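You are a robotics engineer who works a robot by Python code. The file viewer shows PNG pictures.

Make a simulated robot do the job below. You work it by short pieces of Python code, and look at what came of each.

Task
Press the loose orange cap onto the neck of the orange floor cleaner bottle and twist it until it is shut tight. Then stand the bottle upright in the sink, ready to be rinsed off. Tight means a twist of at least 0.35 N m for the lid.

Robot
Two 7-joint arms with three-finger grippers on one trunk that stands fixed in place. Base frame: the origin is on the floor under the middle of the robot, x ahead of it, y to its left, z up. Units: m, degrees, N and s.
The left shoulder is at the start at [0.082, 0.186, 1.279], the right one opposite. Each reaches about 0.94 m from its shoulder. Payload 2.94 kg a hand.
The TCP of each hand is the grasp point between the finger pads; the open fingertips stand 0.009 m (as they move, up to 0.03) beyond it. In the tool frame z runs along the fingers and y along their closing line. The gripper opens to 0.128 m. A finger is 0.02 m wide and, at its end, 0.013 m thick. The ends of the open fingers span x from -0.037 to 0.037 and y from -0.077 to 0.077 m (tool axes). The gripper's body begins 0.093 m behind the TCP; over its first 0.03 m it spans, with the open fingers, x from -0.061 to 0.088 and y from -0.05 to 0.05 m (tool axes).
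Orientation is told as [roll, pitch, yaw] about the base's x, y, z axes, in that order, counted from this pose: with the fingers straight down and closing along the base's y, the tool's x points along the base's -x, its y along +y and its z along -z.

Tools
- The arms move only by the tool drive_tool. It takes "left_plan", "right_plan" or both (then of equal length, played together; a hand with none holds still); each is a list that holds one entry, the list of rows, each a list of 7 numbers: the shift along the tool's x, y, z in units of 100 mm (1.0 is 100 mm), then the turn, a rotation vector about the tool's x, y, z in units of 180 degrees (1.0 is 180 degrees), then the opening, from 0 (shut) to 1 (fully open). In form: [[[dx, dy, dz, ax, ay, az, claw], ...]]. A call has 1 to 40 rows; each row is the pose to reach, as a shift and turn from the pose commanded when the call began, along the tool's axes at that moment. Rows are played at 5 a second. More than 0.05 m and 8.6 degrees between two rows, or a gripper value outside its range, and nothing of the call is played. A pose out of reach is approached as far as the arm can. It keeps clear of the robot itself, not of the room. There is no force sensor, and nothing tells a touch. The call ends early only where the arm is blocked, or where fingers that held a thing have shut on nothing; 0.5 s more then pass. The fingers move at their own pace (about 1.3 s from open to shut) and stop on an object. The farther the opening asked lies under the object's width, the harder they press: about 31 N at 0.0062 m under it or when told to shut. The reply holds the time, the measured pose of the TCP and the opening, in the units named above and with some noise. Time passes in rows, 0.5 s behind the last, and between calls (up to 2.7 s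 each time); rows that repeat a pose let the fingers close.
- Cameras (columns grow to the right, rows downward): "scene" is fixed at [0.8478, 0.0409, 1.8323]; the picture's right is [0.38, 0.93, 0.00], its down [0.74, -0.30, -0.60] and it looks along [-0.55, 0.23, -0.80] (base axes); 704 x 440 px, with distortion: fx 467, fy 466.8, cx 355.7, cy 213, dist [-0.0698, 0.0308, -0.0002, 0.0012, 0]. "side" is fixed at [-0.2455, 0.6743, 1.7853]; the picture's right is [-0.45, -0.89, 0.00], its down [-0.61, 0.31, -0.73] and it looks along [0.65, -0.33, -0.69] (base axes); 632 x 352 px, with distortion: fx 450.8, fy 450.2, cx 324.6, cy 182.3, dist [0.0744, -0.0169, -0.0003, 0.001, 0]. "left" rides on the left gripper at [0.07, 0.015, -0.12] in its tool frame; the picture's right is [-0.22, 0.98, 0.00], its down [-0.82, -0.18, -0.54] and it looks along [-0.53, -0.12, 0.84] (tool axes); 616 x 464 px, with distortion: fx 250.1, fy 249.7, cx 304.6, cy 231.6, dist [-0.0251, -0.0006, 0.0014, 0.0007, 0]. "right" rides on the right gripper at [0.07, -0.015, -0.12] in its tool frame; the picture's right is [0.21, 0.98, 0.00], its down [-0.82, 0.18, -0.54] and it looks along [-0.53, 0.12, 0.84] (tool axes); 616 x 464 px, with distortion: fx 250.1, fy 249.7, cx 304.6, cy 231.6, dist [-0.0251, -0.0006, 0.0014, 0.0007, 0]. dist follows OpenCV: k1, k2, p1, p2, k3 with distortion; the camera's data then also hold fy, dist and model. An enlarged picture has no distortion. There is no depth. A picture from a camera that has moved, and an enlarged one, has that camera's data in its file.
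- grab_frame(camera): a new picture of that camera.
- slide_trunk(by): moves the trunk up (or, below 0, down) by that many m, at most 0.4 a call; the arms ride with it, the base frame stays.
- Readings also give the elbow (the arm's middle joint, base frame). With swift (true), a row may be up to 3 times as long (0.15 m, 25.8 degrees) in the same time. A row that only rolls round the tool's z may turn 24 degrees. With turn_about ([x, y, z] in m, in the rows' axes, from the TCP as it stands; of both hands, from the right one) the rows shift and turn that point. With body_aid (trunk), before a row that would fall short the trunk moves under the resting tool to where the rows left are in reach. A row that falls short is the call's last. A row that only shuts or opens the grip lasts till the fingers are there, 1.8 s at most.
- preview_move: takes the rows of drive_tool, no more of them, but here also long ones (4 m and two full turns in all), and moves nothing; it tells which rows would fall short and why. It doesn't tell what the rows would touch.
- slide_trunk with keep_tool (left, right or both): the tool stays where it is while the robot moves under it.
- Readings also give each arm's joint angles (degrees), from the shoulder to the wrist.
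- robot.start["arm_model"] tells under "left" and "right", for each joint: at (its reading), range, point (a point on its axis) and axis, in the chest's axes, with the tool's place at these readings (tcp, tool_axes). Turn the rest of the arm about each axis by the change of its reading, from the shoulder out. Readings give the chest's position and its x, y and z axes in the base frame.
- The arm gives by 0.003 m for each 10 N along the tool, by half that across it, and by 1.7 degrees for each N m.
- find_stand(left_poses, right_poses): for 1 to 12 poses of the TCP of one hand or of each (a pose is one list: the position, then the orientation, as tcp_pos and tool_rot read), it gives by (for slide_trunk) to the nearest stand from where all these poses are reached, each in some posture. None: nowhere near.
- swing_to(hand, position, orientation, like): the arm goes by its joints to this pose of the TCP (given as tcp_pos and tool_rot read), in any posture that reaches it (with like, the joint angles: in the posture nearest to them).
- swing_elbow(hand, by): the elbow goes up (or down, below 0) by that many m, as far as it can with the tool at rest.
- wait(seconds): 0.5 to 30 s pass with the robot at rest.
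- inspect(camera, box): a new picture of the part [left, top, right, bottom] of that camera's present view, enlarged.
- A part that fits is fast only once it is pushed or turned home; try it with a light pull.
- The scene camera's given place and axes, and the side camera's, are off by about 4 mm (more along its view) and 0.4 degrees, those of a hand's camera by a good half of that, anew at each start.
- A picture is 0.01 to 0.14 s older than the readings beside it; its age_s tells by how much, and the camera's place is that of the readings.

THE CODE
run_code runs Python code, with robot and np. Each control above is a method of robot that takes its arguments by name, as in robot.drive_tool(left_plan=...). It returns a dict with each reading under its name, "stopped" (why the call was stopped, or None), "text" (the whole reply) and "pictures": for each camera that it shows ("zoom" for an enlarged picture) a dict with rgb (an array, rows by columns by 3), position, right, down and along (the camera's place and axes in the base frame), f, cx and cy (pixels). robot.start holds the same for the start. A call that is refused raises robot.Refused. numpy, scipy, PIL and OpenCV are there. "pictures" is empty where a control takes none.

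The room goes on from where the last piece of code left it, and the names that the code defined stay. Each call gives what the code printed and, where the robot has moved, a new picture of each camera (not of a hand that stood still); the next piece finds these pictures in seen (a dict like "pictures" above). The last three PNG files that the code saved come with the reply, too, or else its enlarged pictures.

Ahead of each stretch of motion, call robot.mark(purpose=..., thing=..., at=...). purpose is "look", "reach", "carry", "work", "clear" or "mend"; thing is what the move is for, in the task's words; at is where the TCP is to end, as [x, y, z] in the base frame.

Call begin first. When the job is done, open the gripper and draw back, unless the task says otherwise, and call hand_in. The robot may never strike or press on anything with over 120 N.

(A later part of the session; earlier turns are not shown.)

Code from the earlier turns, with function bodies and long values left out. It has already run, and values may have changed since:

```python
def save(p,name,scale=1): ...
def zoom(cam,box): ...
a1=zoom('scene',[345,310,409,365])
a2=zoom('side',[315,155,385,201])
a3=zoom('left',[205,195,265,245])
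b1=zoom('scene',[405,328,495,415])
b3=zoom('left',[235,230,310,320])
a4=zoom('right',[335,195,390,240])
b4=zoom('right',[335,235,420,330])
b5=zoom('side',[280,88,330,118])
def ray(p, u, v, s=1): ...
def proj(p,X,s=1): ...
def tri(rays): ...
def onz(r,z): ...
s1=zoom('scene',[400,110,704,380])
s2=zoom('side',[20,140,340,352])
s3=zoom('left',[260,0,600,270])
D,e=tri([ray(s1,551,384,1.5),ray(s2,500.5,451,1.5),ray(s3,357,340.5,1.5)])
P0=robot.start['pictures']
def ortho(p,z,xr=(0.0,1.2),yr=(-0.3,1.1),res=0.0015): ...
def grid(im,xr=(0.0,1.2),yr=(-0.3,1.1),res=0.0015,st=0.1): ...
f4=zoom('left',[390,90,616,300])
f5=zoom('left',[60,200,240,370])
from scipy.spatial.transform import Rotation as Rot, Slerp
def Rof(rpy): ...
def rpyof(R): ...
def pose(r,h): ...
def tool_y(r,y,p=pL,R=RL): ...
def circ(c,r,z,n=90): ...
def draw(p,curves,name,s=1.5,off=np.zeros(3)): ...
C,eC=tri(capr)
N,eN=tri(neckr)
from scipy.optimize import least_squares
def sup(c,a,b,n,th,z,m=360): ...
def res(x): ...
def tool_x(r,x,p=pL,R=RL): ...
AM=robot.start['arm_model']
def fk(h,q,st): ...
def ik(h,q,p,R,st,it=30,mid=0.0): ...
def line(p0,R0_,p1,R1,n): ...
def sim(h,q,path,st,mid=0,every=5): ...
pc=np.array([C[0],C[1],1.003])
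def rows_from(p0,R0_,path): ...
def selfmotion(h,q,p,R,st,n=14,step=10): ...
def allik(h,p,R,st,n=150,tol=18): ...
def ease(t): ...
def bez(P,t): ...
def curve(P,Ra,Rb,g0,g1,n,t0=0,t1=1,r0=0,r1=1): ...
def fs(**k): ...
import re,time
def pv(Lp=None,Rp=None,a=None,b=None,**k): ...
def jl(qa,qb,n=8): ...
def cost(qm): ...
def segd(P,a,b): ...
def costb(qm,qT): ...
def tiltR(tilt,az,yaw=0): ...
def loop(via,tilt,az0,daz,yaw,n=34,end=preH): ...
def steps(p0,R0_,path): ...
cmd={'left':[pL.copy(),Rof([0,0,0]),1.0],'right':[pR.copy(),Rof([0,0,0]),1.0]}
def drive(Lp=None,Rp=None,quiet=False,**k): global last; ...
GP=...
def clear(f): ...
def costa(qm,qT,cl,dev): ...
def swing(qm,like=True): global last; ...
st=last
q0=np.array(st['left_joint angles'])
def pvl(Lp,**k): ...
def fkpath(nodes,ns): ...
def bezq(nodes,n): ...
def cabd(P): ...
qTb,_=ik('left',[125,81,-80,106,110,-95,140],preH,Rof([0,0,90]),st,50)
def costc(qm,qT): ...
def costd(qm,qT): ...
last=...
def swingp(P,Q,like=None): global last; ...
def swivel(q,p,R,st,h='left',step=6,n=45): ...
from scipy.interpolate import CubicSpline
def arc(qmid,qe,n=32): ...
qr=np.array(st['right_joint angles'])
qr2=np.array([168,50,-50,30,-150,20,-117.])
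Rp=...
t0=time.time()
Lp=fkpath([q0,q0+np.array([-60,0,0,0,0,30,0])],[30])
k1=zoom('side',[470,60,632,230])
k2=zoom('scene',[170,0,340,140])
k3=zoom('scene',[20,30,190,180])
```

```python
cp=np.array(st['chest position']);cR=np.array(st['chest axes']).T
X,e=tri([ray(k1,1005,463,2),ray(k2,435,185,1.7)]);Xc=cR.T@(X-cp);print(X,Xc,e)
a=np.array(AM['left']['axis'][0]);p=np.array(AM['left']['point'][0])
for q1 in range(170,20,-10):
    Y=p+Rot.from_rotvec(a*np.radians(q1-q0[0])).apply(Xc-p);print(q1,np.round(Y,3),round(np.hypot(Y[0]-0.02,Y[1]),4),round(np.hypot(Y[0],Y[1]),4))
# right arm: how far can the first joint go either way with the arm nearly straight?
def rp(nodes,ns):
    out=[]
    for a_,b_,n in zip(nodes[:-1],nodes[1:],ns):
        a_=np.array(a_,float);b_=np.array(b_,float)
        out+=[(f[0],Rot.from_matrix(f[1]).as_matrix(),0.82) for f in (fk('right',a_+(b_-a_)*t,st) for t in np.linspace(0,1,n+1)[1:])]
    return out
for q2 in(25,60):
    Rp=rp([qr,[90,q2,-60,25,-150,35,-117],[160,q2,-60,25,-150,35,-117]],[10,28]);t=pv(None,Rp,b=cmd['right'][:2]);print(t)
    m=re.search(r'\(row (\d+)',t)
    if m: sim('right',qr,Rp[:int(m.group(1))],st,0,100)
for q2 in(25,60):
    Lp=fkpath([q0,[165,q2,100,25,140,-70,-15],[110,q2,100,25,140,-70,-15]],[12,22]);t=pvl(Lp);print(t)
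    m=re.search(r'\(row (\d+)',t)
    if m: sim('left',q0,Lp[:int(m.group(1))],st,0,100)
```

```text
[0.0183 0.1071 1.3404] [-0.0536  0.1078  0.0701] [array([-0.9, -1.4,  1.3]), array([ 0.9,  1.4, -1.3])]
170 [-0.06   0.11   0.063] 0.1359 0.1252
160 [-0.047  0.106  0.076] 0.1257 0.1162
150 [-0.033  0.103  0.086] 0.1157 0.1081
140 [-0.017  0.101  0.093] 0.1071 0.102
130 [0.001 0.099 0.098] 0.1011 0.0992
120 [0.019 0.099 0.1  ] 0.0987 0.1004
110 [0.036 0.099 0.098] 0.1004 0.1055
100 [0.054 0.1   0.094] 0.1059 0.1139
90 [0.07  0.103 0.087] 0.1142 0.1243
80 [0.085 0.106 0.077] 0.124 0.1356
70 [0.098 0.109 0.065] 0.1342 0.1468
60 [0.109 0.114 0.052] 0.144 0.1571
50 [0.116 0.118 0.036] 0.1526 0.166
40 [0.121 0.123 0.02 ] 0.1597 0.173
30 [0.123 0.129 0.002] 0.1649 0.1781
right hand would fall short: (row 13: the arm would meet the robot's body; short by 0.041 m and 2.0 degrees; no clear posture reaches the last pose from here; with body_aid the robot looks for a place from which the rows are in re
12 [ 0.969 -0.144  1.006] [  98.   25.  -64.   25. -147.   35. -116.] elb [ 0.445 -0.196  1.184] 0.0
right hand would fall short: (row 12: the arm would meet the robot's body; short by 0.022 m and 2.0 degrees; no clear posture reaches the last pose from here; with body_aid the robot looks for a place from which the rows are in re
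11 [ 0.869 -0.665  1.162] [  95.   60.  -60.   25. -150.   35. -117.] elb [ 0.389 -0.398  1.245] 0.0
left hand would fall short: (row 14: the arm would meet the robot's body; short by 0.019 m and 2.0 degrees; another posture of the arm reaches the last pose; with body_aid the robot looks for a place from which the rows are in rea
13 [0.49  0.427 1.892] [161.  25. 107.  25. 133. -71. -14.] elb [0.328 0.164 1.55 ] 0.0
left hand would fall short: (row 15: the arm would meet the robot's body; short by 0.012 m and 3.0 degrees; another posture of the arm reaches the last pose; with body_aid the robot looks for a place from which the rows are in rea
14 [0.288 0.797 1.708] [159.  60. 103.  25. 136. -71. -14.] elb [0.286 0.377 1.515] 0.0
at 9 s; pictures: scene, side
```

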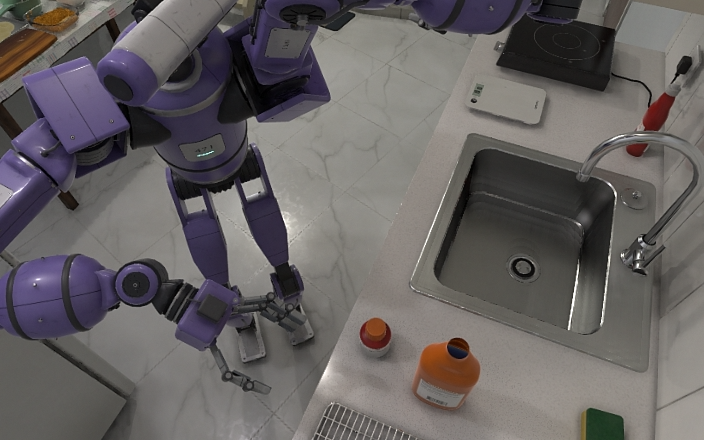

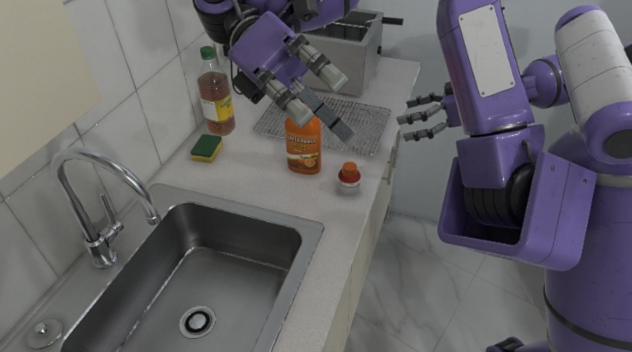

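```python
t0=time.time()
def short(t):
    t=t.replace('the arm would meet the ','').replace('with body_aid the robot looks for a place','')
    return t[t.find('(')+1:][:150]
for q1 in range(160,50,-15):
    f=fk('left',np.array([q1,40,0,8,100,-40,0.]),st)
    print('L',q1,short(pvl([(f[0],Rot.from_matrix(f[1]).as_matrix(),1)])),round(time.time()-t0))
for q1 in range(70,171,20):
    f=fk('right',np.array([q1,40,-30,8,-120,40,-100.]),st)
    print('R',q1,short(pv(None,[(f[0],Rot.from_matrix(f[1]).as_matrix(),0.82)],b=cmd['right'][:2])),round(time.time()-t0))
```

```text
L 160 row 1: robot's body; short by 0.736 m and 147.0 degrees; another posture of the arm reaches the last pose;  from which the rows are 2
L 145 row 1: robot's body; short by 0.747 m and 160.0 degrees; the last pose is in reach with the trunk moved by 0.05 m;  from which the  3
L 130 row 1: robot's body; short by 0.767 m and 172.0 degrees; no clear posture reaches the last pose from here;  from which the rows are 3
L 115 row 1: robot's body; short by 0.787 m and 158.0 degrees; another posture of the arm reaches the last pose;  from which the rows are 4
L 100 row 1: robot's body; short by 0.81 m and 144.0 degrees; another posture of the arm reaches the last pose;  from which the rows are  4
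L 85 row 1: joint 5, 6 at its end (1 is at the shoulder); short by 0.821 m and 127.0 degrees; another posture of the arm reaches the last pose;  from which 5
L 70 row 1: joint 1, 5, 6 at its end (1 is at the shoulder); short by 0.821 m and 112.0 degrees; another posture of the arm reaches the last pose;  from wh 5
L 55 row 1: joint 1, 5 at its end (1 is at the shoulder); short by 0.837 m and 99.0 degrees; another posture of the arm reaches the last pose;  from which  5
R 70 every row is in reach 5
R 90 every row is in reach 6
R 110 row 1: robot's body; short by 0.032 m and 7.0 degrees; no clear posture reaches the last pose from here;  from which the rows are  6
R 130 row 1: robot's body; short by 0.139 m and 25.0 degrees; no clear posture reaches the last pose from here;  from which the rows are 7
R 150 row 1: robot's body; short by 0.278 m and 39.0 degrees; no clear posture reaches the last pose from here;  from which the rows are 8
R 170 row 1: robot's body; short by 0.43 m and 49.0 degrees; no clear posture reaches the last pose from here;  from which the rows are  9
at 9 s; pictures: scene, side
```

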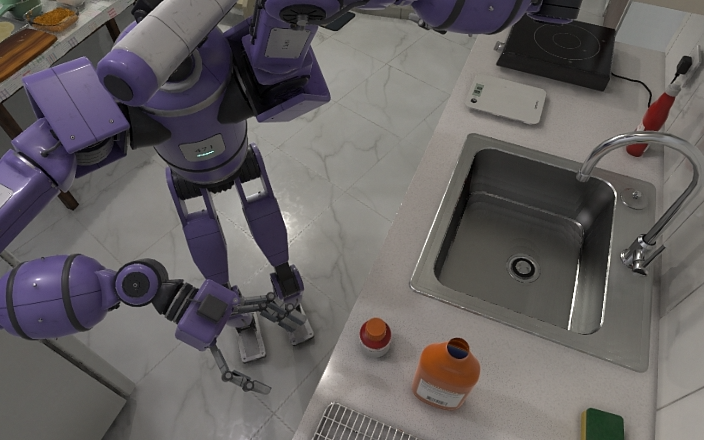

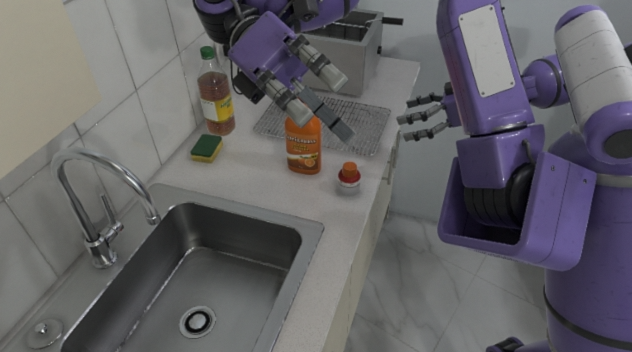

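```python
cs=CubicSpline([0,0.5,1],[q0,[130,55,15,110,125,-80,65],qTb])
def qrow(q,g=1.0):
    f=fk('left',q,st);return (f[0],Rot.from_matrix(f[1]).as_matrix(),g)
def soft(n,a=0.2):
    t=np.linspace(0,1,n*20+1);v=np.minimum(1,np.minimum(t,1-t)/a);s=np.r_[0,np.cumsum((v[1:]+v[:-1])/2)];return (s/s[-1])[20::20]
for tend in(0.37,0.36,0.35,0.34,0.33):
    Lp=[qrow(cs(tend*u),1-0.2*u) for u in soft(16,0.13)]
    t=pvl(Lp);print(tend,steps(*cmd['left'][:2],Lp),t[:90],Lp[-1][0])
    if t.startswith('every'):break
print(min(cabd(w[0]+np.vstack([GP,[0,0,-0.238]])@w[1].T) for w in Lp))
```

```text
0.37 (np.float64(0.03525607538310223), np.float64(9.120743556646662)) left hand would fall short: row 16 (row 16: the arm would meet the robot's body; short by  [0.0177 0.2238 1.6703]
0.36 (np.float64(0.03403850929497784), np.float64(8.875652077300892)) every row is in reach [0.0125 0.2359 1.6665]
0.15040193667141447
at 9 s; pictures: scene, side
```

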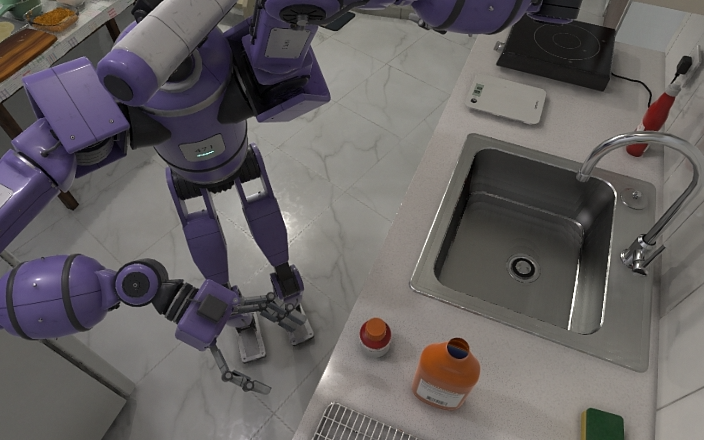

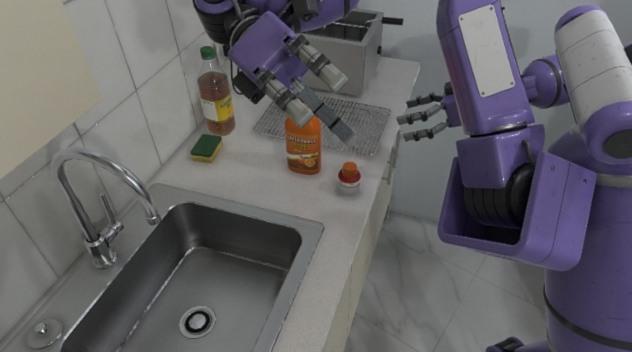

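```python
tend=0.355
Lp=[qrow(cs(tend*u),1-0.3*u) for u in soft(17,0.13)]
t=pvl(Lp);print(t,steps(*cmd['left'][:2],Lp))
if t.startswith('every'):
    robot.mark(purpose='mend',thing='orange cap',at=Lp[-1][0].tolist())
    r=drive(Lp)
```

```text
every row is in reach (np.float64(0.03130654204167732), np.float64(8.226851616920408))
clock: 13.0
left_tcp_pos: [0.0107, 0.2414, 1.6654]
left_tool_rot: [99.2, -72.1, 141.0]
left_opening: 0.0901
left_joint angles: [160.7, 28.0, 59.0, 109.0, 112.9, -111.8, 59.2]
left_elbow: [0.3139, 0.1747, 1.561]
right_tcp_pos: [0.5452, 0.0146, 1.0899]
right_tool_rot: [0.1, -64.9, 47.5]
right_opening: 0.1069
right_joint angles: [80.5, 72.3, -63.6, 135.3, -153.9, 39.0, -117.7]
right_elbow: [0.3205, -0.4719, 1.2171]
left joints allow a turn about the tool's z of: [230.0, 0.0]
trunk travel left (down, up): [-0.46, 0.087]
chest position: [0.0397, -0.0001, 1.2536]
chest axes: [[0.9195, 0.0, -0.393], [0.0, 1.0, 0.0], [0.393, 0.0, 0.9195]]
left err mm [ 0.6 -0.5  0.9] deg [-0.07  0.15  0.17] open 0.0901
right err mm [ 0.2 -0.4 -0.1] deg [-0.05  0.1  -0.11] open 0.1069
at 13 s; pictures: scene, left, side
```

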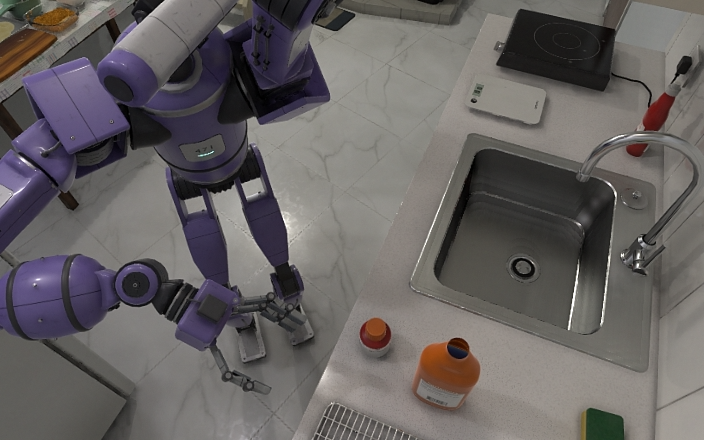

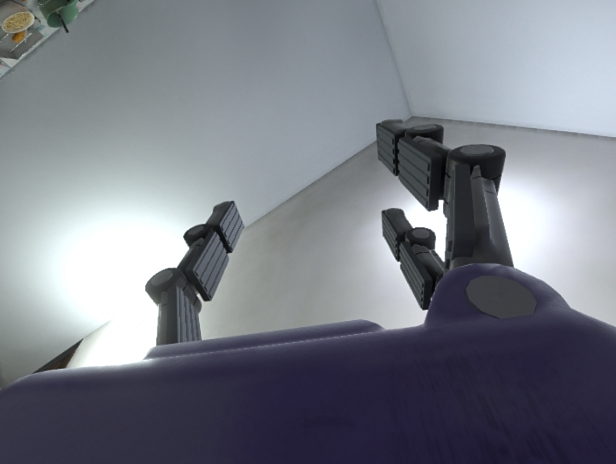

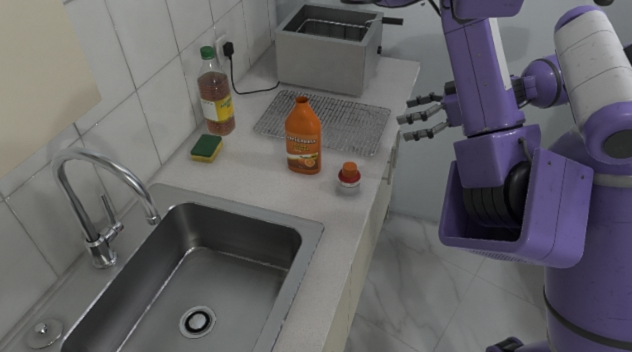

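```python
st=last;q0=np.array(st['left_joint angles'])
qTb,_=ik('left',[158,76,-125,105,125,-75,135],np.array([C[0],C[1],1.22]),Rof([0,0,90]),st,50);print(qTb)
t0=time.time();good=[]
for qmid in([157,55,5,100,120,-95,80],[155,50,5,105,120,-95,80],[160,60,5,100,125,-90,80],[160,45,5,105,115,-92,80],[150,50,5,105,115,-90,80]):
    cs=CubicSpline([0,0.33,1],[q0,qmid,qTb])
    Lp=[qrow(cs(u),0.7-0.2*u) for u in soft(32,0.1)];P=np.array([w[0] for w in Lp])
    t=pvl(Lp)
    print(qmid,round(np.linalg.norm(np.diff(P,axis=0),axis=1).sum(),2),round(P[:,2].max(),2),np.round(steps(*cmd['left'][:2],Lp),3),t[:120],round(time.time()-t0))
    if t.startswith('every'):good.append((qmid,Lp))
```

```text
[ 159.9997   76.4323 -125.6537  103.2994  124.9778  -81.0747  133.0067]
[157, 55, 5, 100, 120, -95, 80] 1.07 1.71 [0.052 8.813] left hand would fall short: (row 13: the arm would meet the robot's body; short by 0.036 m and 8.0 degrees; another post 5
[155, 50, 5, 105, 120, -95, 80] 1.06 1.68 [0.05  9.017] left hand would fall short: (row 11: the arm would meet the robot's body; short by 0.013 m and 3.0 degrees; another post 9
[160, 60, 5, 100, 125, -90, 80] 1.11 1.71 [0.056 9.462] left hand would fall short: (row 15: the arm would meet the robot's body; short by 0.035 m and 7.0 degrees; another post 13
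[160, 45, 5, 105, 115, -92, 80] 1.17 1.69 [ 0.057 10.139] left hand would fall short: (row 14: the arm would meet the robot's body; short by 0.037 m and 7.0 degrees; another post 18
[150, 50, 5, 105, 115, -90, 80] 1.1 1.7 [0.047 9.018] left hand would fall short: (row 9: the arm would meet the robot's body; short by 0.005 m and 1.0 degrees; another postu 22
at 13 s; pictures: scene, side
```

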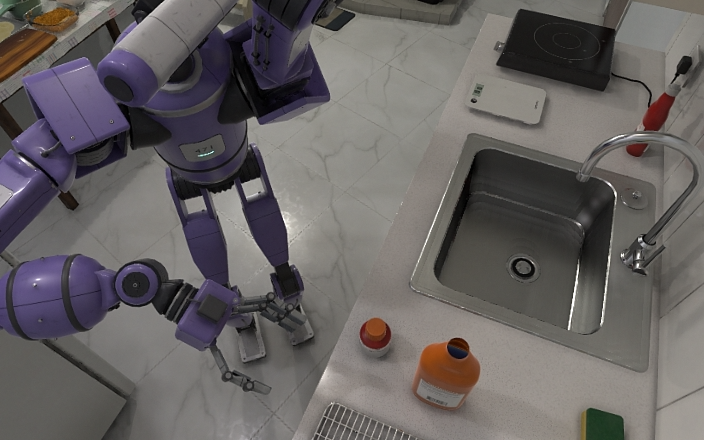

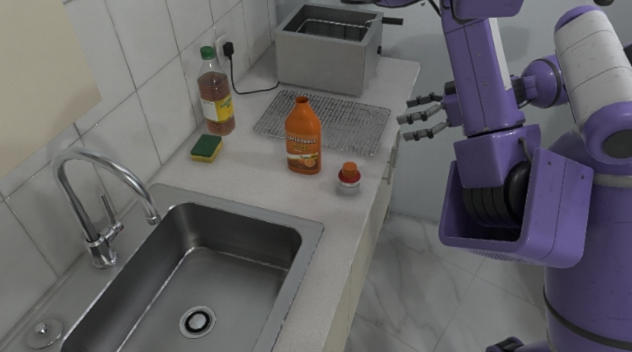

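```python
def q1lim(lo=130):
    qa=q0.copy();qa[3]=15;qa[5]=-70;qa[1]=45;qa[2]=10;qb=qa.copy();qb[0]=lo
    Lp=fkpath([q0,qa,qb],[14,26]);t=pvl(Lp);print(t[:120])
    m=re.search(r'\(row (\d+)',t)
    if m:
        k=int(m.group(1));print('nominal q1',qa[0]+(lo-qa[0])*(k-14)/26)
q1lim()
def ik2(q,p,R,lo,it=6):
    q=np.array(q,float);rg=np.array(AM['left']['range']);rg[0,0]=lo;rg[5]=[-112,112]
    for k in range(it):
        P,Q,pts,axs=fk('left',q,st);e=np.r_[p-P,Rot.from_matrix(R@Q.T).as_rotvec()*0.3]
        J=np.vstack([np.cross(axs,P-pts).T,axs.T*0.3]);fr=np.ones(7,bool);dq=np.zeros(7)
        for _ in range(3):
            Jf=J[:,fr];dq[fr]=Jf.T@np.linalg.solve(Jf@Jf.T+1e-5*np.eye(6),e-J[:,~fr]@dq[~fr])
            qn=q+np.degrees(dq);bad=fr&((qn<rg[:,0])|(qn>rg[:,1]))
            if not bad.any():break
            dq[bad]=np.radians(np.clip(qn,rg[:,0],rg[:,1])-q)[bad];fr&=~bad
        q=q+np.degrees(dq)
    return q,np.linalg.norm(e)
for qmid in([157,55,5,100,120,-95,80],[160,60,5,100,125,-90,80]):
    cs=CubicSpline([0,0.33,1],[q0,qmid,qTb]);q=q0.copy()
    for i,u in enumerate(soft(32,0.1)[:20]):
        w=qrow(cs(u));q,e=ik2(q,w[0],w[1],156)
        if i%2==0:f=fk('left',q,st);print(i+1,np.round(q),round(e,4),np.round(f[0],3),np.round(f[2][3],3),round(clear(f),3))
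```

```text
left hand would fall short: (row 19: the arm would meet the robot's body; short by 0.009 m and 1.0 degrees; the last pos
nominal q1 154.79615384615383
1 [ 161.   28.   58.  109.  113. -112.   60.] 0.0 [0.007 0.24  1.666] [0.31  0.178 1.564] 0.135
3 [ 162.   31.   53.  107.  113. -112.   63.] 0.0 [-0.007  0.226  1.671] [0.3   0.191 1.572] 0.133
5 [ 164.   34.   45.  105.  112. -112.   69.] 0.0 [-0.02   0.195  1.681] [0.288 0.206 1.58 ] 0.132
7 [ 164.   36.   36.  103.  111. -112.   75.] 0.0 [-0.017  0.155  1.692] [0.283 0.214 1.582] 0.117
9 [ 163.   37.   28.  102.  109. -112.   81.] 0.0 [0.002 0.112 1.701] [0.285 0.219 1.58 ] 0.089
11 [ 161.   38.   19.  100.  108. -112.   87.] 0.0 [0.039 0.069 1.706] [0.295 0.223 1.573] 0.053
13 [ 158.   39.   12.   99.  106. -112.   93.] 0.0 [0.092 0.031 1.705] [0.31  0.228 1.561] 0.014
15 [156.  62. -18.  98. 121. -91.  90.] 0.0006 [0.157 0.002 1.694] [0.28  0.349 1.538] -0.017
17 [156.  66. -32.  98. 123. -88.  95.] 0.0 [ 0.231 -0.016  1.671] [0.273 0.367 1.532] -0.009
19 [156.  69. -45.  98. 123. -86. 100.] 0.0 [ 0.309 -0.021  1.634] [0.271 0.378 1.525] 0.027
1 [ 161.   28.   58.  109.  113. -112.   60.] 0.0 [0.006 0.241 1.665] [0.309 0.179 1.564] 0.135
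3 [ 164.   31.   54.  107.  113. -112.   64.] 0.0 [-0.017  0.233  1.667] [0.292 0.193 1.577] 0.132
5 [ 167.   34.   46.  105.  113. -112.   71.] 0.0 [-0.043  0.209  1.672] [0.271 0.209 1.591] 0.13
7 [ 169.   36.   38.  103.  112. -112.   78.] 0.0 [-0.052  0.176  1.681] [0.26  0.216 1.597] 0.13
9 [ 168.   37.   31.  102.  110. -112.   84.] 0.0 [-0.041  0.136  1.692] [0.259 0.219 1.597] 0.124
11 [ 166.   38.   23.  100.  108. -112.   91.] 0.0 [-0.011  0.096  1.704] [0.269 0.221 1.591] 0.093
13 [ 162.   39.   16.   99.  106. -112.   97.] 0.0 [0.039 0.059 1.712] [0.287 0.225 1.579] 0.055
15 [ 157.   40.   10.   98.  105. -112.  103.] 0.0 [0.105 0.029 1.712] [0.31  0.233 1.56 ] 0.013
17 [ 156.   64.   37.  128.  161. -112. -172.] 0.4358 [0.024 0.218 1.418] [0.266 0.384 1.524] -0.057
19 [ 156.   43.   -4.  133.  104. -112. -172.] 0.259 [ 0.127 -0.026  1.541] [0.314 0.242 1.555] -0.065
at 13 s; pictures: scene, side
```

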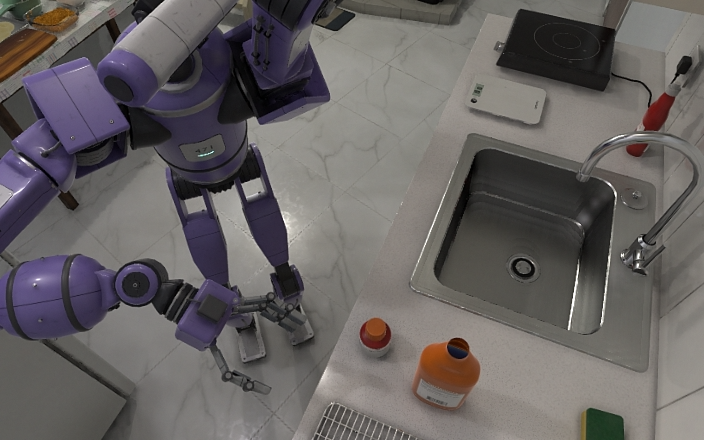

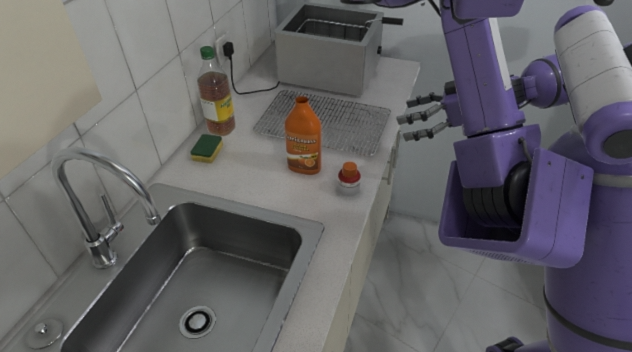

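```python
Hl,e=tri([ray(k1,1123,347,2),ray(P0['scene'],215,0)]);print('head left end approx',Hl,e)
t0=time.time();good=[]
for qm1,qm2 in(([160,50,5,95,120,-111,80],[160,65,-55,92,120,-105,105]),([162,55,5,90,120,-111,80],[162,68,-55,90,120,-105,105]),([165,50,5,95,120,-108,80],[165,62,-50,92,120,-105,105]),([159,48,5,98,112,-110,80],[159,60,-50,95,112,-104,105])):
    cs=CubicSpline([0,0.3,0.62,1],[q0,qm1,qm2,qTb])
    Lp=[qrow(cs(u),0.7-0.2*u) for u in soft(34,0.1)];P=np.array([w[0] for w in Lp])
    t=pvl(Lp)
    print(qm1,round(np.linalg.norm(np.diff(P,axis=0),axis=1).sum(),2),round(P[:,2].max(),2),np.round(steps(*cmd['left'][:2],Lp),3),t[:120],round(time.time()-t0))
    q=q0.copy()
    for i,w in enumerate(Lp):
        q,e=ik2(q,w[0],w[1],156)
        if i%4==1:print('   ',i+1,np.round(q),round(e,4),np.round(w[0],3),round((w[0]+GP@w[1].T)[:,2].min(),3))
    if t.startswith('every'):good.append((qm1,Lp))
```

```text
head left end approx [0.0039 0.1069 1.4014] [array([-1.5, -2.3,  2.5]), array([ 1.5,  2.3, -2.5])]
[160, 50, 5, 95, 120, -111, 80] 0.99 1.69 [0.041 8.032] left hand would fall short: (row 12: the arm would meet the robot's body; short by 0.025 m and 7.0 degrees; another post 4
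    2 [ 161.   30.   56.  108.  114. -112.   60.] 0.0 [0.005 0.232 1.667] 1.585
    6 [ 160.   39.   34.  101.  117. -112.   69.] 0.0 [0.004 0.164 1.681] 1.615
    10 [ 160.   47.   11.   96.  119. -112.   78.] 0.0 [0.057 0.087 1.69 ] 1.631
    14 [ 159.   53.  -11.   93.  119. -112.   89.] 0.0 [0.158 0.029 1.678] 1.609
    18 [ 157.   58.  -31.   91.  117. -112.  101.] 0.0 [0.284 0.009 1.635] 1.567
    22 [ 156.   65.  -57.   92.  118. -106.  110.] 0.0 [0.407 0.031 1.555] 1.499
    26 [156.  71. -82.  95. 119. -99. 120.] 0.0 [0.499 0.088 1.441] 1.402
    30 [ 156.   75. -106.  100.  121.  -90.  129.] 0.0 [0.537 0.164 1.303] 1.282
    34 [ 156.   78. -120.  103.  123.  -83.  135.] 0.0 [0.53  0.207 1.22 ] 1.21
[162, 55, 5, 90, 120, -111, 80] 0.99 1.72 [0.042 7.951] left hand would fall short: row 27 (row 27: joint 5 at its end (1 is at the shoulder); short by 0.03 m and 257.0 degrees 5
    2 [ 161.   30.   56.  107.  114. -112.   61.] 0.0 [0.004 0.236 1.669] 1.587
    6 [ 162.   43.   34.   97.  117. -112.   69.] 0.0 [-0.002  0.186  1.695] 1.625
    10 [ 162.   52.   11.   91.  119. -112.   78.] 0.0 [0.05  0.121 1.715] 1.653
    14 [ 162.   58.  -11.   88.  119. -112.   89.] 0.0 [0.152 0.067 1.711] 1.635
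    18 [ 159.   62.  -31.   88.  116. -112.  101.] 0.0 [0.279 0.041 1.667] 1.593
    22 [ 156.   67.  -54.   91.  116. -108.  111.] 0.0 [0.403 0.05  1.579] 1.519
    26 [ 156.   71.  -80.   95.  118. -100.  120.] 0.0 [0.495 0.094 1.453] 1.411
    30 [ 156.   76. -105.  100.  121.  -90.  130.] 0.0 [0.535 0.163 1.306] 1.284
    34 [ 156.   78. -120.  103.  123.  -83.  135.] 0.0 [0.53  0.207 1.22 ] 1.21
[165, 50, 5, 95, 120, -108, 80] 1.05 1.7 [0.052 7.487] left hand would fall short: row 28 (row 28: joint 5 at its end (1 is at the shoulder); short by 0.034 m and 255.0 degree 6
    2 [ 162.   29.   56.  108.  113. -112.   61.] 0.0 [-0.     0.232  1.667] 1.585
    6 [ 165.   38.   35.  101.  116. -112.   70.] 0.0 [-0.026  0.165  1.681] 1.615
    10 [ 166.   44.   14.   96.  117. -112.   80.] 0.0 [0.011 0.087 1.694] 1.639
    14 [ 165.   50.   -7.   93.  117. -112.   90.] 0.0 [0.1   0.026 1.692] 1.623
    18 [ 162.   54.  -27.   91.  116. -112.  101.] 0.0 [ 0.219 -0.005  1.662] 1.591
    22 [ 156.   58.  -43.   92.  114. -112.  113.] 0.0 [0.349 0.    1.595] 1.532
    26 [ 156.   66.  -72.   95.  117. -103.  121.] 0.0 [0.464 0.049 1.483] 1.437
    30 [ 156.   74. -101.  100.  120.  -92.  130.] 0.0 [0.531 0.141 1.326] 1.302
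    34 [ 156.   78. -120.  103.  123.  -83.  135.] 0.0 [0.53  0.207 1.22 ] 1.21
[159, 48, 5, 98, 112, -110, 80] 1.03 1.7 [0.047 7.68 ] left hand would fall short: (row 10: the arm would meet the robot's body; short by 0.015 m and 4.0 degrees; another post 10
    2 [ 161.   30.   56.  108.  113. -112.   61.] 0.0 [0.005 0.229 1.669] 1.586
    6 [ 160.   38.   34.  103.  112. -112.   69.] 0.0 [0.011 0.148 1.692] 1.618
    10 [ 159.   45.   11.   99.  111. -112.   79.] 0.0 [0.073 0.065 1.701] 1.642
    14 [ 158.   49.   -9.   96.  109. -112.   89.] 0.0 [0.171 0.005 1.685] 1.615
    18 [ 156.   53.  -28.   95.  108. -111.  100.] 0.0 [ 0.285 -0.022  1.64 ] 1.569
    22 [ 156.   60.  -53.   95.  110. -105.  110.] 0.0 [ 0.399 -0.01   1.563] 1.5
    26 [156.  66. -77.  97. 114. -99. 120.] 0.0 [0.493 0.045 1.453] 1.406
    30 [ 156.   73. -104.  101.  119.  -90.  129.] 0.0 [0.538 0.141 1.312] 1.286
    34 [ 156.   78. -120.  103.  123.  -83.  135.] 0.0 [0.53  0.207 1.22 ] 1.21
at 13 s; pictures: scene, side
```

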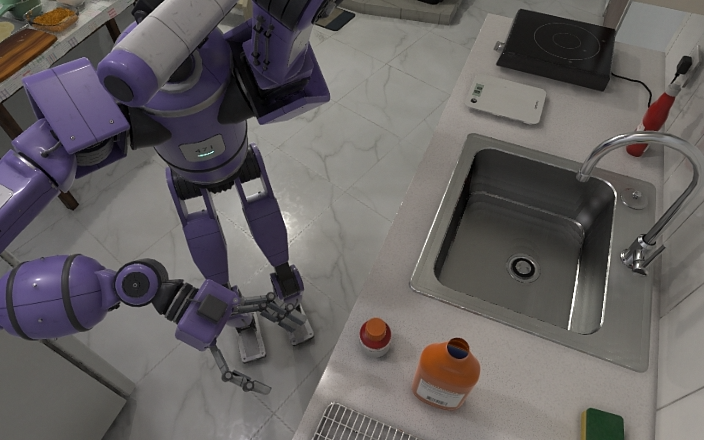

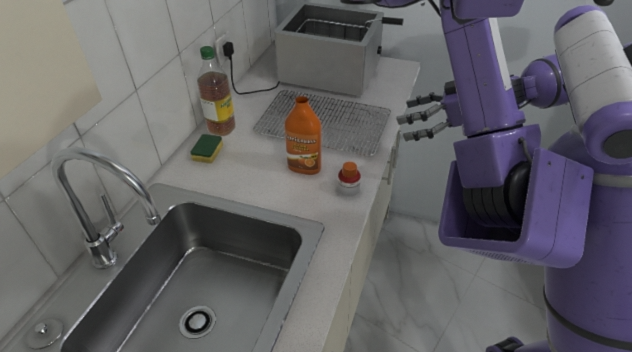

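```python
def rows_from(p0,R0_,path):
    out=[];prev=np.zeros(3)
    for p,R,g in path:
        v=Rot.from_matrix(R0_.T@R).as_rotvec();a=np.linalg.norm(v)
        if a>1e-6: v=min((v/a*(a+2*np.pi*k) for k in(-1,0,1)),key=lambda w:np.linalg.norm(w-prev))
        prev=v
        out.append([*(R0_.T@(p-p0)/0.1),*(v/np.pi),g])
    return [[list(map(float,r)) for r in out]]
cs=CubicSpline([0,0.3,0.62,1],[q0,[162,55,5,90,120,-111,80],[162,68,-55,90,120,-105,108],qTb+[0,0,0,0,0,0,10]])
dense=[qrow(cs(u)) for u in np.linspace(0,1,201)]
Rc=Rof([0,0,100]);pend=np.array([C[0],C[1],1.075])
# blend the arc's end into a straight way down over the cap
k=170;pa=dense[k][0];va=(dense[k+1][0]-dense[k-1][0]);va/=np.linalg.norm(va)
tail=[(bez([pa,pa+0.08*va,pend+[0,0,0.12],pend],t),dense[min(200,k+int(round(30*min(1,1-(1-min(1,t/0.9))**2))))][1] if t<0.9 else Rc,1) for t in np.linspace(0,1,61)[1:]]
sl=Slerp(np.linspace(0,1,31),Rot.from_matrix([w[1] for w in dense[k:200]]+[Rc]))
tail=[(w[0],sl(1-(1-min(1,t/0.9))**2).as_matrix(),1) for w,t in zip(tail,np.linspace(0,1,61)[1:])]
full=dense[:k+1]+tail
def resample(full,n,g0,g1,a=0.1):
    d=[max(np.linalg.norm(b[0]-a_[0])/0.045,np.degrees(Rot.from_matrix(a_[1].T@b[1]).magnitude())/8.2)+1e-9 for a_,b in zip(full[:-1],full[1:])]
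    s=np.r_[0,np.cumsum(d)];s/=s[-1];P=np.array([w[0] for w in full]);S=Slerp(s,Rot.from_matrix([w[1] for w in full]))
    return [(np.array([np.interp(u,s,P[:,j]) for j in range(3)]),S(min(u,1)).as_matrix(),g0+(g1-g0)*min(1,u/0.8)) for u in soft(n,a)]
Lp=resample(full,38,0.7,0.5,0.12)
print(steps(*cmd['left'][:2],Lp),pvl(Lp));print(np.array([w[0] for w in Lp])[-14:])
print(pvl(Lp+[(pc,Rc,0.5)]))
```

```text
(np.float64(0.042987712896601915), np.float64(7.8342435706235705)) left hand would fall short: (row 36: the arm would meet the robot's body; short by 0.004 m and 0.0 degrees; another posture of the arm reaches the last pose; with body_aid the robot looks for a place from which the rows are in rea
[[0.4748 0.0789 1.4899]
 [0.4946 0.0931 1.4544]
 [0.5106 0.109  1.4178]
 [0.5216 0.1245 1.3841]
 [0.5275 0.1384 1.353 ]
 [0.5311 0.1545 1.3138]
 [0.5324 0.1693 1.2734]
 [0.5324 0.1822 1.2324]
 [0.5317 0.193  1.1908]
 [0.5308 0.2008 1.1501]
 [0.5302 0.205  1.1174]
 [0.5299 0.2067 1.0938]
 [0.5298 0.2071 1.0797]
 [0.5298 0.2071 1.075 ]]
left hand would fall short: (row 36: the arm would meet the robot's body; short by 0.004 m and 0.0 degrees; another posture of the arm reaches the last pose; with body_aid the robot looks for a place from which the rows are in rea
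at 13 s; pictures: scene, side
```

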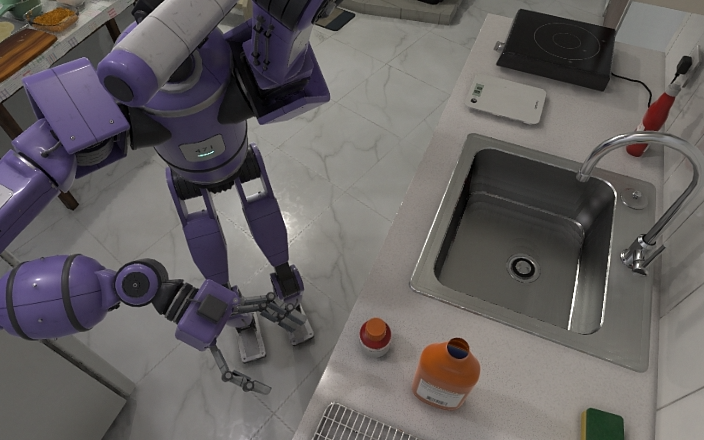

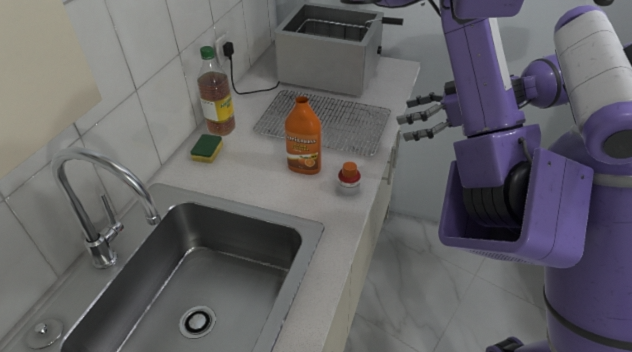

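```python
pend=np.array([C[0],C[1],1.125])
tail=[(bez([pa,pa+0.06*va,pend+[0,0,0.09],pend],t),sl(1-(1-min(1,t/0.9))**2).as_matrix(),1) for t in np.linspace(0,1,61)[1:]]
Lp=resample(dense[:k+1]+tail,36,0.7,0.47,0.11)
t=pvl(Lp);print(steps(*cmd['left'][:2],Lp),t)
if t.startswith('every'):
    robot.mark(purpose='reach',thing='orange cap',at=[float(C[0]),float(C[1]),1.003])
    r=drive(Lp)
```

```text
(np.float64(0.0436823569017443), np.float64(7.960785170693483)) every row is in reach
clock: 20.7
left_tcp_pos: [0.5287, 0.208, 1.1253]
left_tool_rot: [-0.1, 0.2, 99.9]
left_opening: 0.06
left_joint angles: [161.5, 70.5, -142.7, 109.2, 125.8, -61.8, 141.0]
left_elbow: [0.2819, 0.3925, 1.5073]
right_tcp_pos: [0.545, 0.0148, 1.0897]
right_tool_rot: [0.1, -64.9, 47.5]
right_opening: 0.1069
right_joint angles: [80.5, 72.3, -63.7, 135.3, -153.9, 39.0, -117.7]
right_elbow: [0.3205, -0.4719, 1.2171]
left joints allow a turn about the tool's z of: [0.0, -30.0]
trunk travel left (down, up): [-0.46, 0.087]
chest position: [0.0396, 0.0, 1.2536]
chest axes: [[0.9196, 0.0, -0.3929], [0.0, 1.0, -0.0001], [0.3929, 0.0001, 0.9196]]
left err mm [-1.1  0.9  0.3] deg [-0.18 -0.13 -0.1 ] open 0.06
right err mm [ 0.  -0.2 -0.3] deg [-0.05  0.1  -0.11] open 0.1069
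at 21 s; pictures: scene, left, side
```

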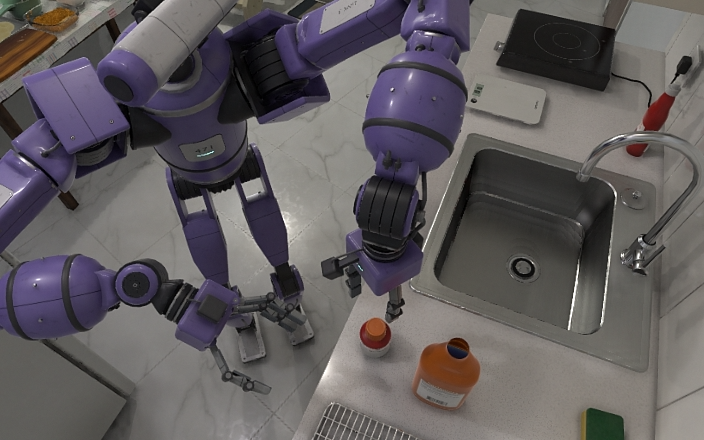

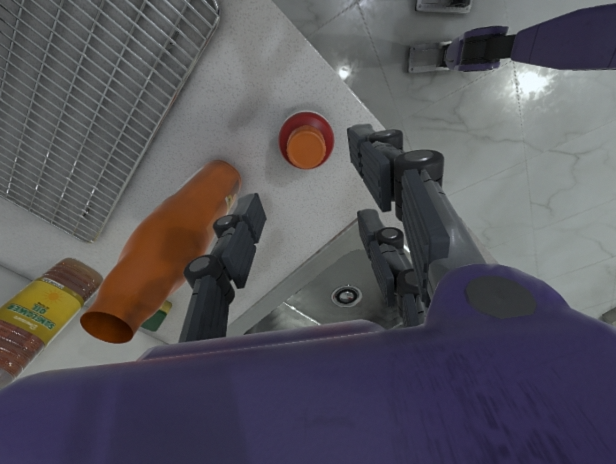

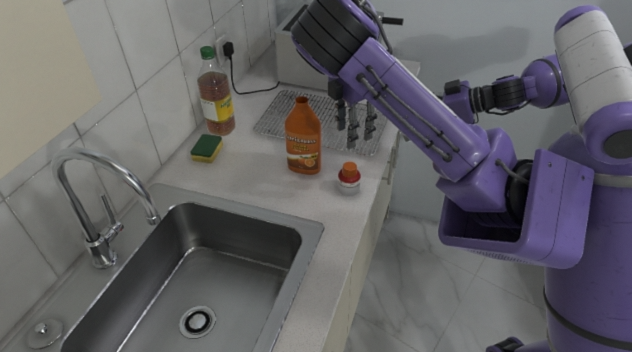

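```python
st=last;stA=last
c1=zoom('left',[265,105,350,175]);c2=zoom('left',[65,290,150,355]);c3=zoom('left',[225,110,425,260])
save(c1,'c1.png',1.5);save(c2,'c2.png',1.5);save(c3,'c3.png',1.5)
```

```text
at 21 s; pictures: c1.png, c2.png, c3.png
```

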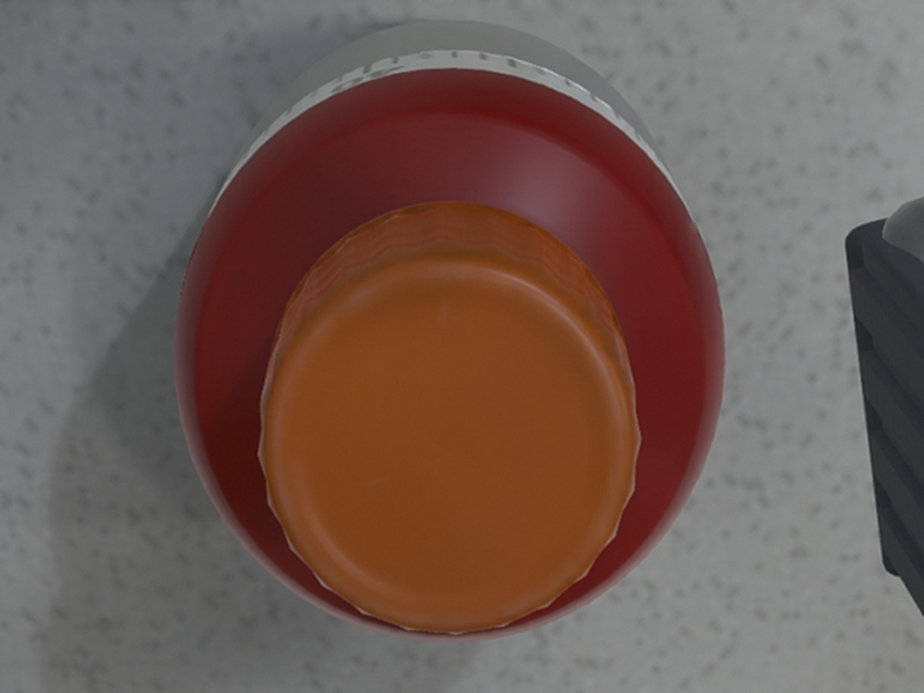

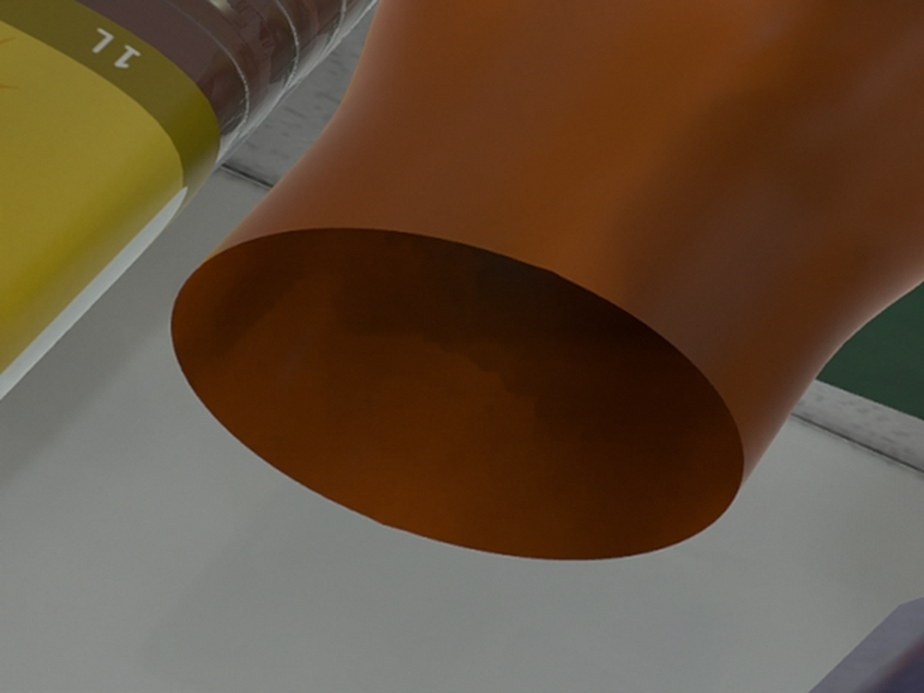

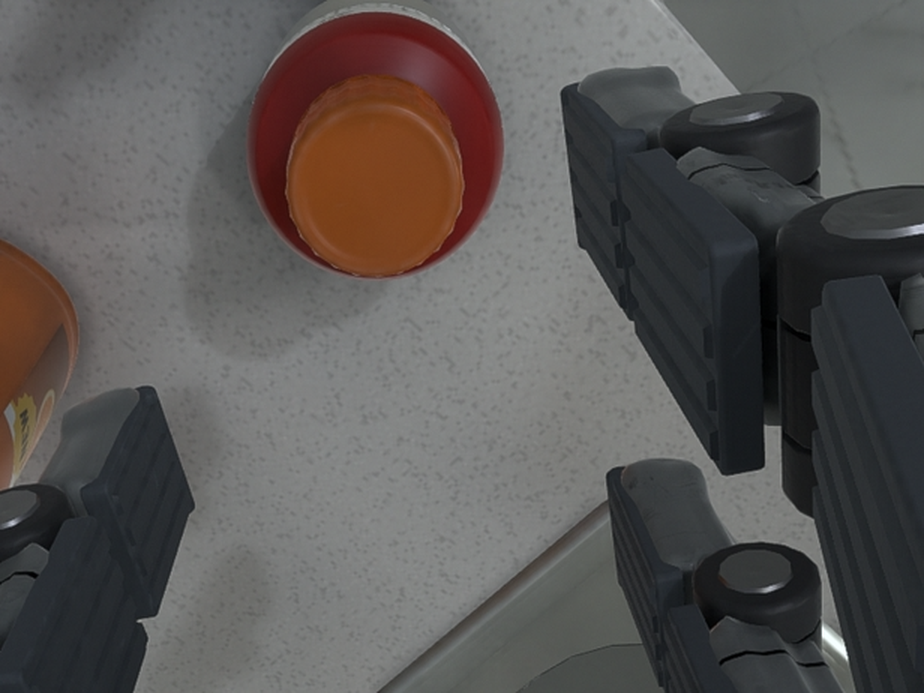

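```python
c4=zoom('right',[395,95,485,165]);c5=zoom('right',[308,215,362,255]);c6=zoom('right',[330,130,490,290])
save(c4,'c4.png',1.5);save(c5,'c5.png',1.5);save(c6,'c6.png',1.5)
```

```text
at 21 s; pictures: c4.png, c5.png, c6.png
```

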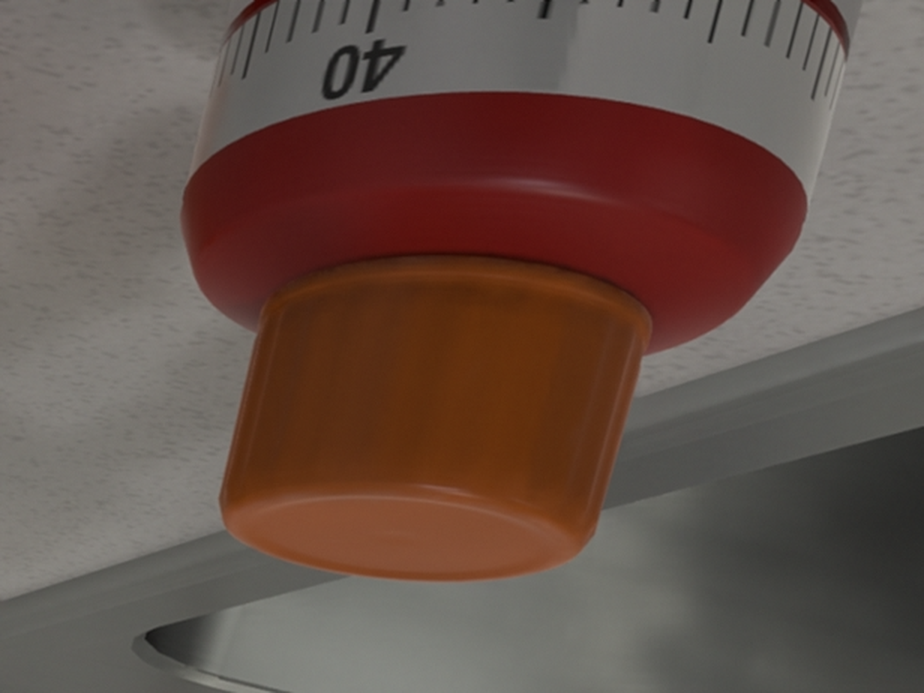

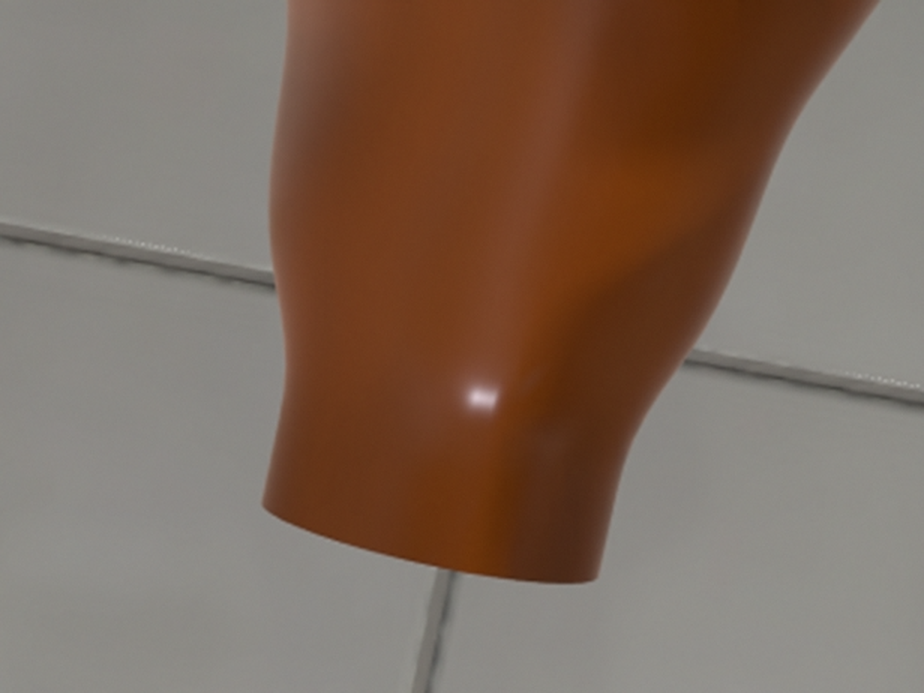

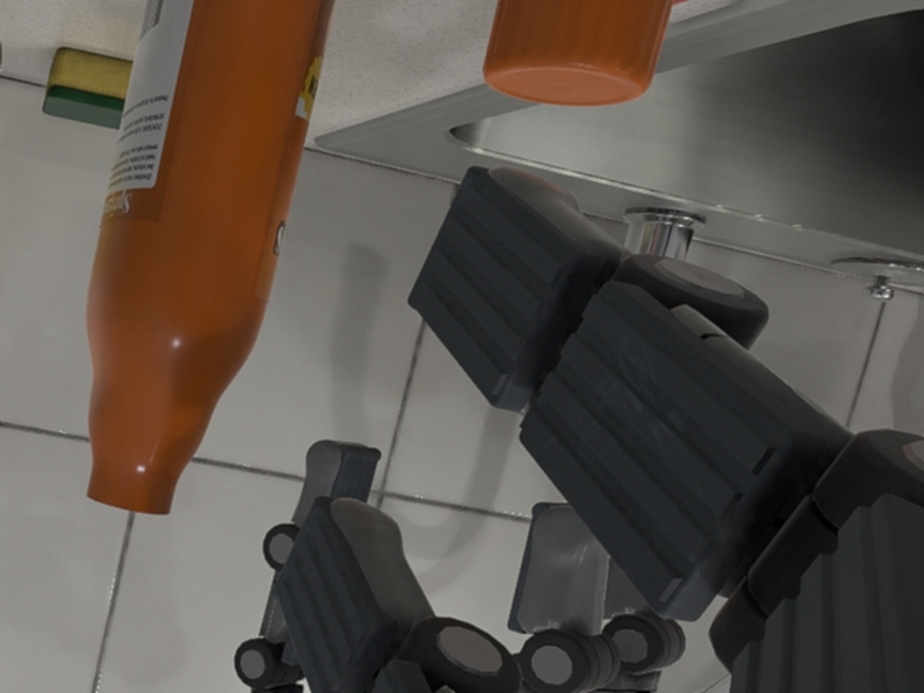

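```python
CAM={'left':0,'right':1,'scene':2,'side':3}
def corr(p,cam,x=None):
    x=(CAL if x is None else x)[6*CAM[cam]:6*CAM[cam]+6]
    M=np.stack([p['right'],p['down'],p['along']],1);q={k:v for k,v in p.items()}
    q['position']=p['position']+M@x[:3];M=M@Rot.from_rotvec(x[3:]).as_matrix()
    q['right'],q['down'],q['along']=M.T;return q
OB=[('scene',a1,0,514,199),('side',a2,0,471,125),('left',a3,0,384,469),('right',a4,0,492,445),('left',c1,0,450,449),('right',c4,0,405,534),
('scene',b1,1,586,153),('side',b5,1,416,205),('left',b3,1,406,602),('right',b4,1,543,609.5),('right',c5,1,430,541),
('scene',s1,2,551,384),('side',s2,2,500.5,451),('left',s3,2,357,340.5),('scene',s1,3,835,205),('side',s2,3,123,458),('left',s3,3,741,319)]
rim=[(172,325),(205,262),(340,228),(555,272),(700,370),(744,470),(700,536),(575,560),(385,524),(230,434)]
# pad corners: cam,pic,state,hand,x,side,ztip index,u,v
FO=[('left',f4,robot.start,'left',.0365,1,0,235,119),('left',f4,robot.start,'left',.0175,1,0,231,246),('left',f4,robot.start,'left',-.0175,1,0,223,425),('left',f4,robot.start,'left',-.0365,1,0,220,509),
('left',f5,robot.start,'left',.0095,-1,0,665,77),('left',f5,robot.start,'left',-.0095,-1,0,718,181),
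('left',c3,stA,'left',.0365,1,1,561,91),('left',c3,stA,'left',.0175,1,1,578,245),('left',c3,stA,'left',-.0175,1,1,607,472),('left',c3,stA,'left',-.0365,1,1,618,583),
('left',c3,stA,'left',.0095,-1,1,154,389),('left',c3,stA,'left',-.0095,-1,1,194,507)]
def bres(x):
    out=list(x[:24]/np.r_[[.0023]*3,[.0044]*3,[.0023]*3,[.0044]*3,[.004,.004,.006],[.007]*3,[.004,.004,.006],[.007]*3])
    X=x[24:36].reshape(4,3);zt=x[36:38]
    for cam,p,i,u,v in OB:
        pc_=corr(p,cam,x);sc=np.dot(X[i]-pc_['position'],pc_['along'])/p['f']/1.5
        out+=list((proj(pc_,X[i],1.5)[0]-[u,v])*sc/(0.0006 if i<2 else 0.0015))
    pc_=corr(c2,'left',x)
    for u,v in rim: out.append((np.linalg.norm(onz(ray(pc_,u,v,1.5),X[1,2])-X[1])-0.017)/0.001)
    for cam,p,s_,h,fx,sd,zi,u,v in FO:
        P,R=pose(s_,h);W=P+R@np.array([fx,sd*s_[h+'_opening']/2,zt[zi]]);pc_=corr(p,cam,x);sc=np.dot(W-pc_['position'],pc_['along'])/p['f']/1.5
        out+=list((proj(pc_,W,1.5)[0]-[u,v])*sc/0.0006)
    out.append((zt[0]-0.009)/0.001)
    return np.array(out)
o=least_squares(bres,np.r_[np.zeros(24),C,N,D,[0.44,0.97,0.937],0.009,0.029],x_scale=0.001)
CAL=o.x[:24];print(CAL.reshape(4,6)*1000);print(o.x[24:36].reshape(4,3),o.x[36:]);print(np.round(o.fun[24:],1))
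C2,N2,D2=o.x[24:33].reshape(3,3)
cv=[circ(C2,0.0175,C2[2]),circ(C2,0.0196,C2[2]-0.0235)]
draw(corr(c4,'right'),cv,'d1.png');draw(corr(c1,'left'),cv,'d2.png');
for z in(1.10,1.085,1.07,1.05,1.003): print(z,pvl([(np.array([C2[0],C2[1],z]),Rc,0.47)])[:110])
```

```text
[[ 0.1135  2.4745  1.8874 -1.1827 -0.9282 -1.8007]
 [ 0.5036 -0.0037  2.0156 -0.7213  2.0754  0.7885]
 [-2.5232 -1.1119  4.2385 -1.3038 -2.524   4.367 ]
 [-0.3601 -0.3151  0.6887  0.0892  0.1628  1.2997]]
[[0.5294 0.2059 0.9942]
 [0.6652 0.2777 1.1432]
 [0.433  0.6914 0.7381]
 [0.4414 0.9672 0.9354]] [0.0088 0.0246]
[ 0.1  0.3  0.   0.2 -0.3 -0.4  0.2  0.1  0.1  0.  -0.4  0.2 -0.2 -0.4
 -0.1 -0.2  0.2  0.5 -0.2  0.1  0.4 -0.4  0.  -0.2 -0.   0.3 -0.1  0.4
  0.1  0.4  0.2 -0.3  0.2 -0.5 -0.1 -0.1 -0.2  0.1 -0.1 -0.   0.2 -0.
  0.   0.1 -1.4  1.1 -1.4 -0.  -0.9  0.9 -0.8 -0.1 -0.1  1.4 -0.2  0.6
  1.  -1.7  1.3 -1.4  1.1  0.8  1.5  0.  -0.1 -0.4  0.1 -0.5 -0.2]
1.1 every row is in reach
1.085 left hand would fall short: row 1 (row 1: the arm would meet the robot's body; short by 0.01 m and 0.0 degrees
1.07 left hand would fall short: row 1 (row 1: the arm would meet the robot's body; short by 0.026 m and 0.0 degree
1.05 left hand would fall short: row 1 (row 1: the arm would meet the robot's body; short by 0.046 m and 0.0 degree
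1.003 left hand would fall short: row 1 (row 1: the arm would meet the robot's body; short by 0.093 m and 0.0 degree
at 21 s; pictures: scene, side, d1.png, d2.png
```

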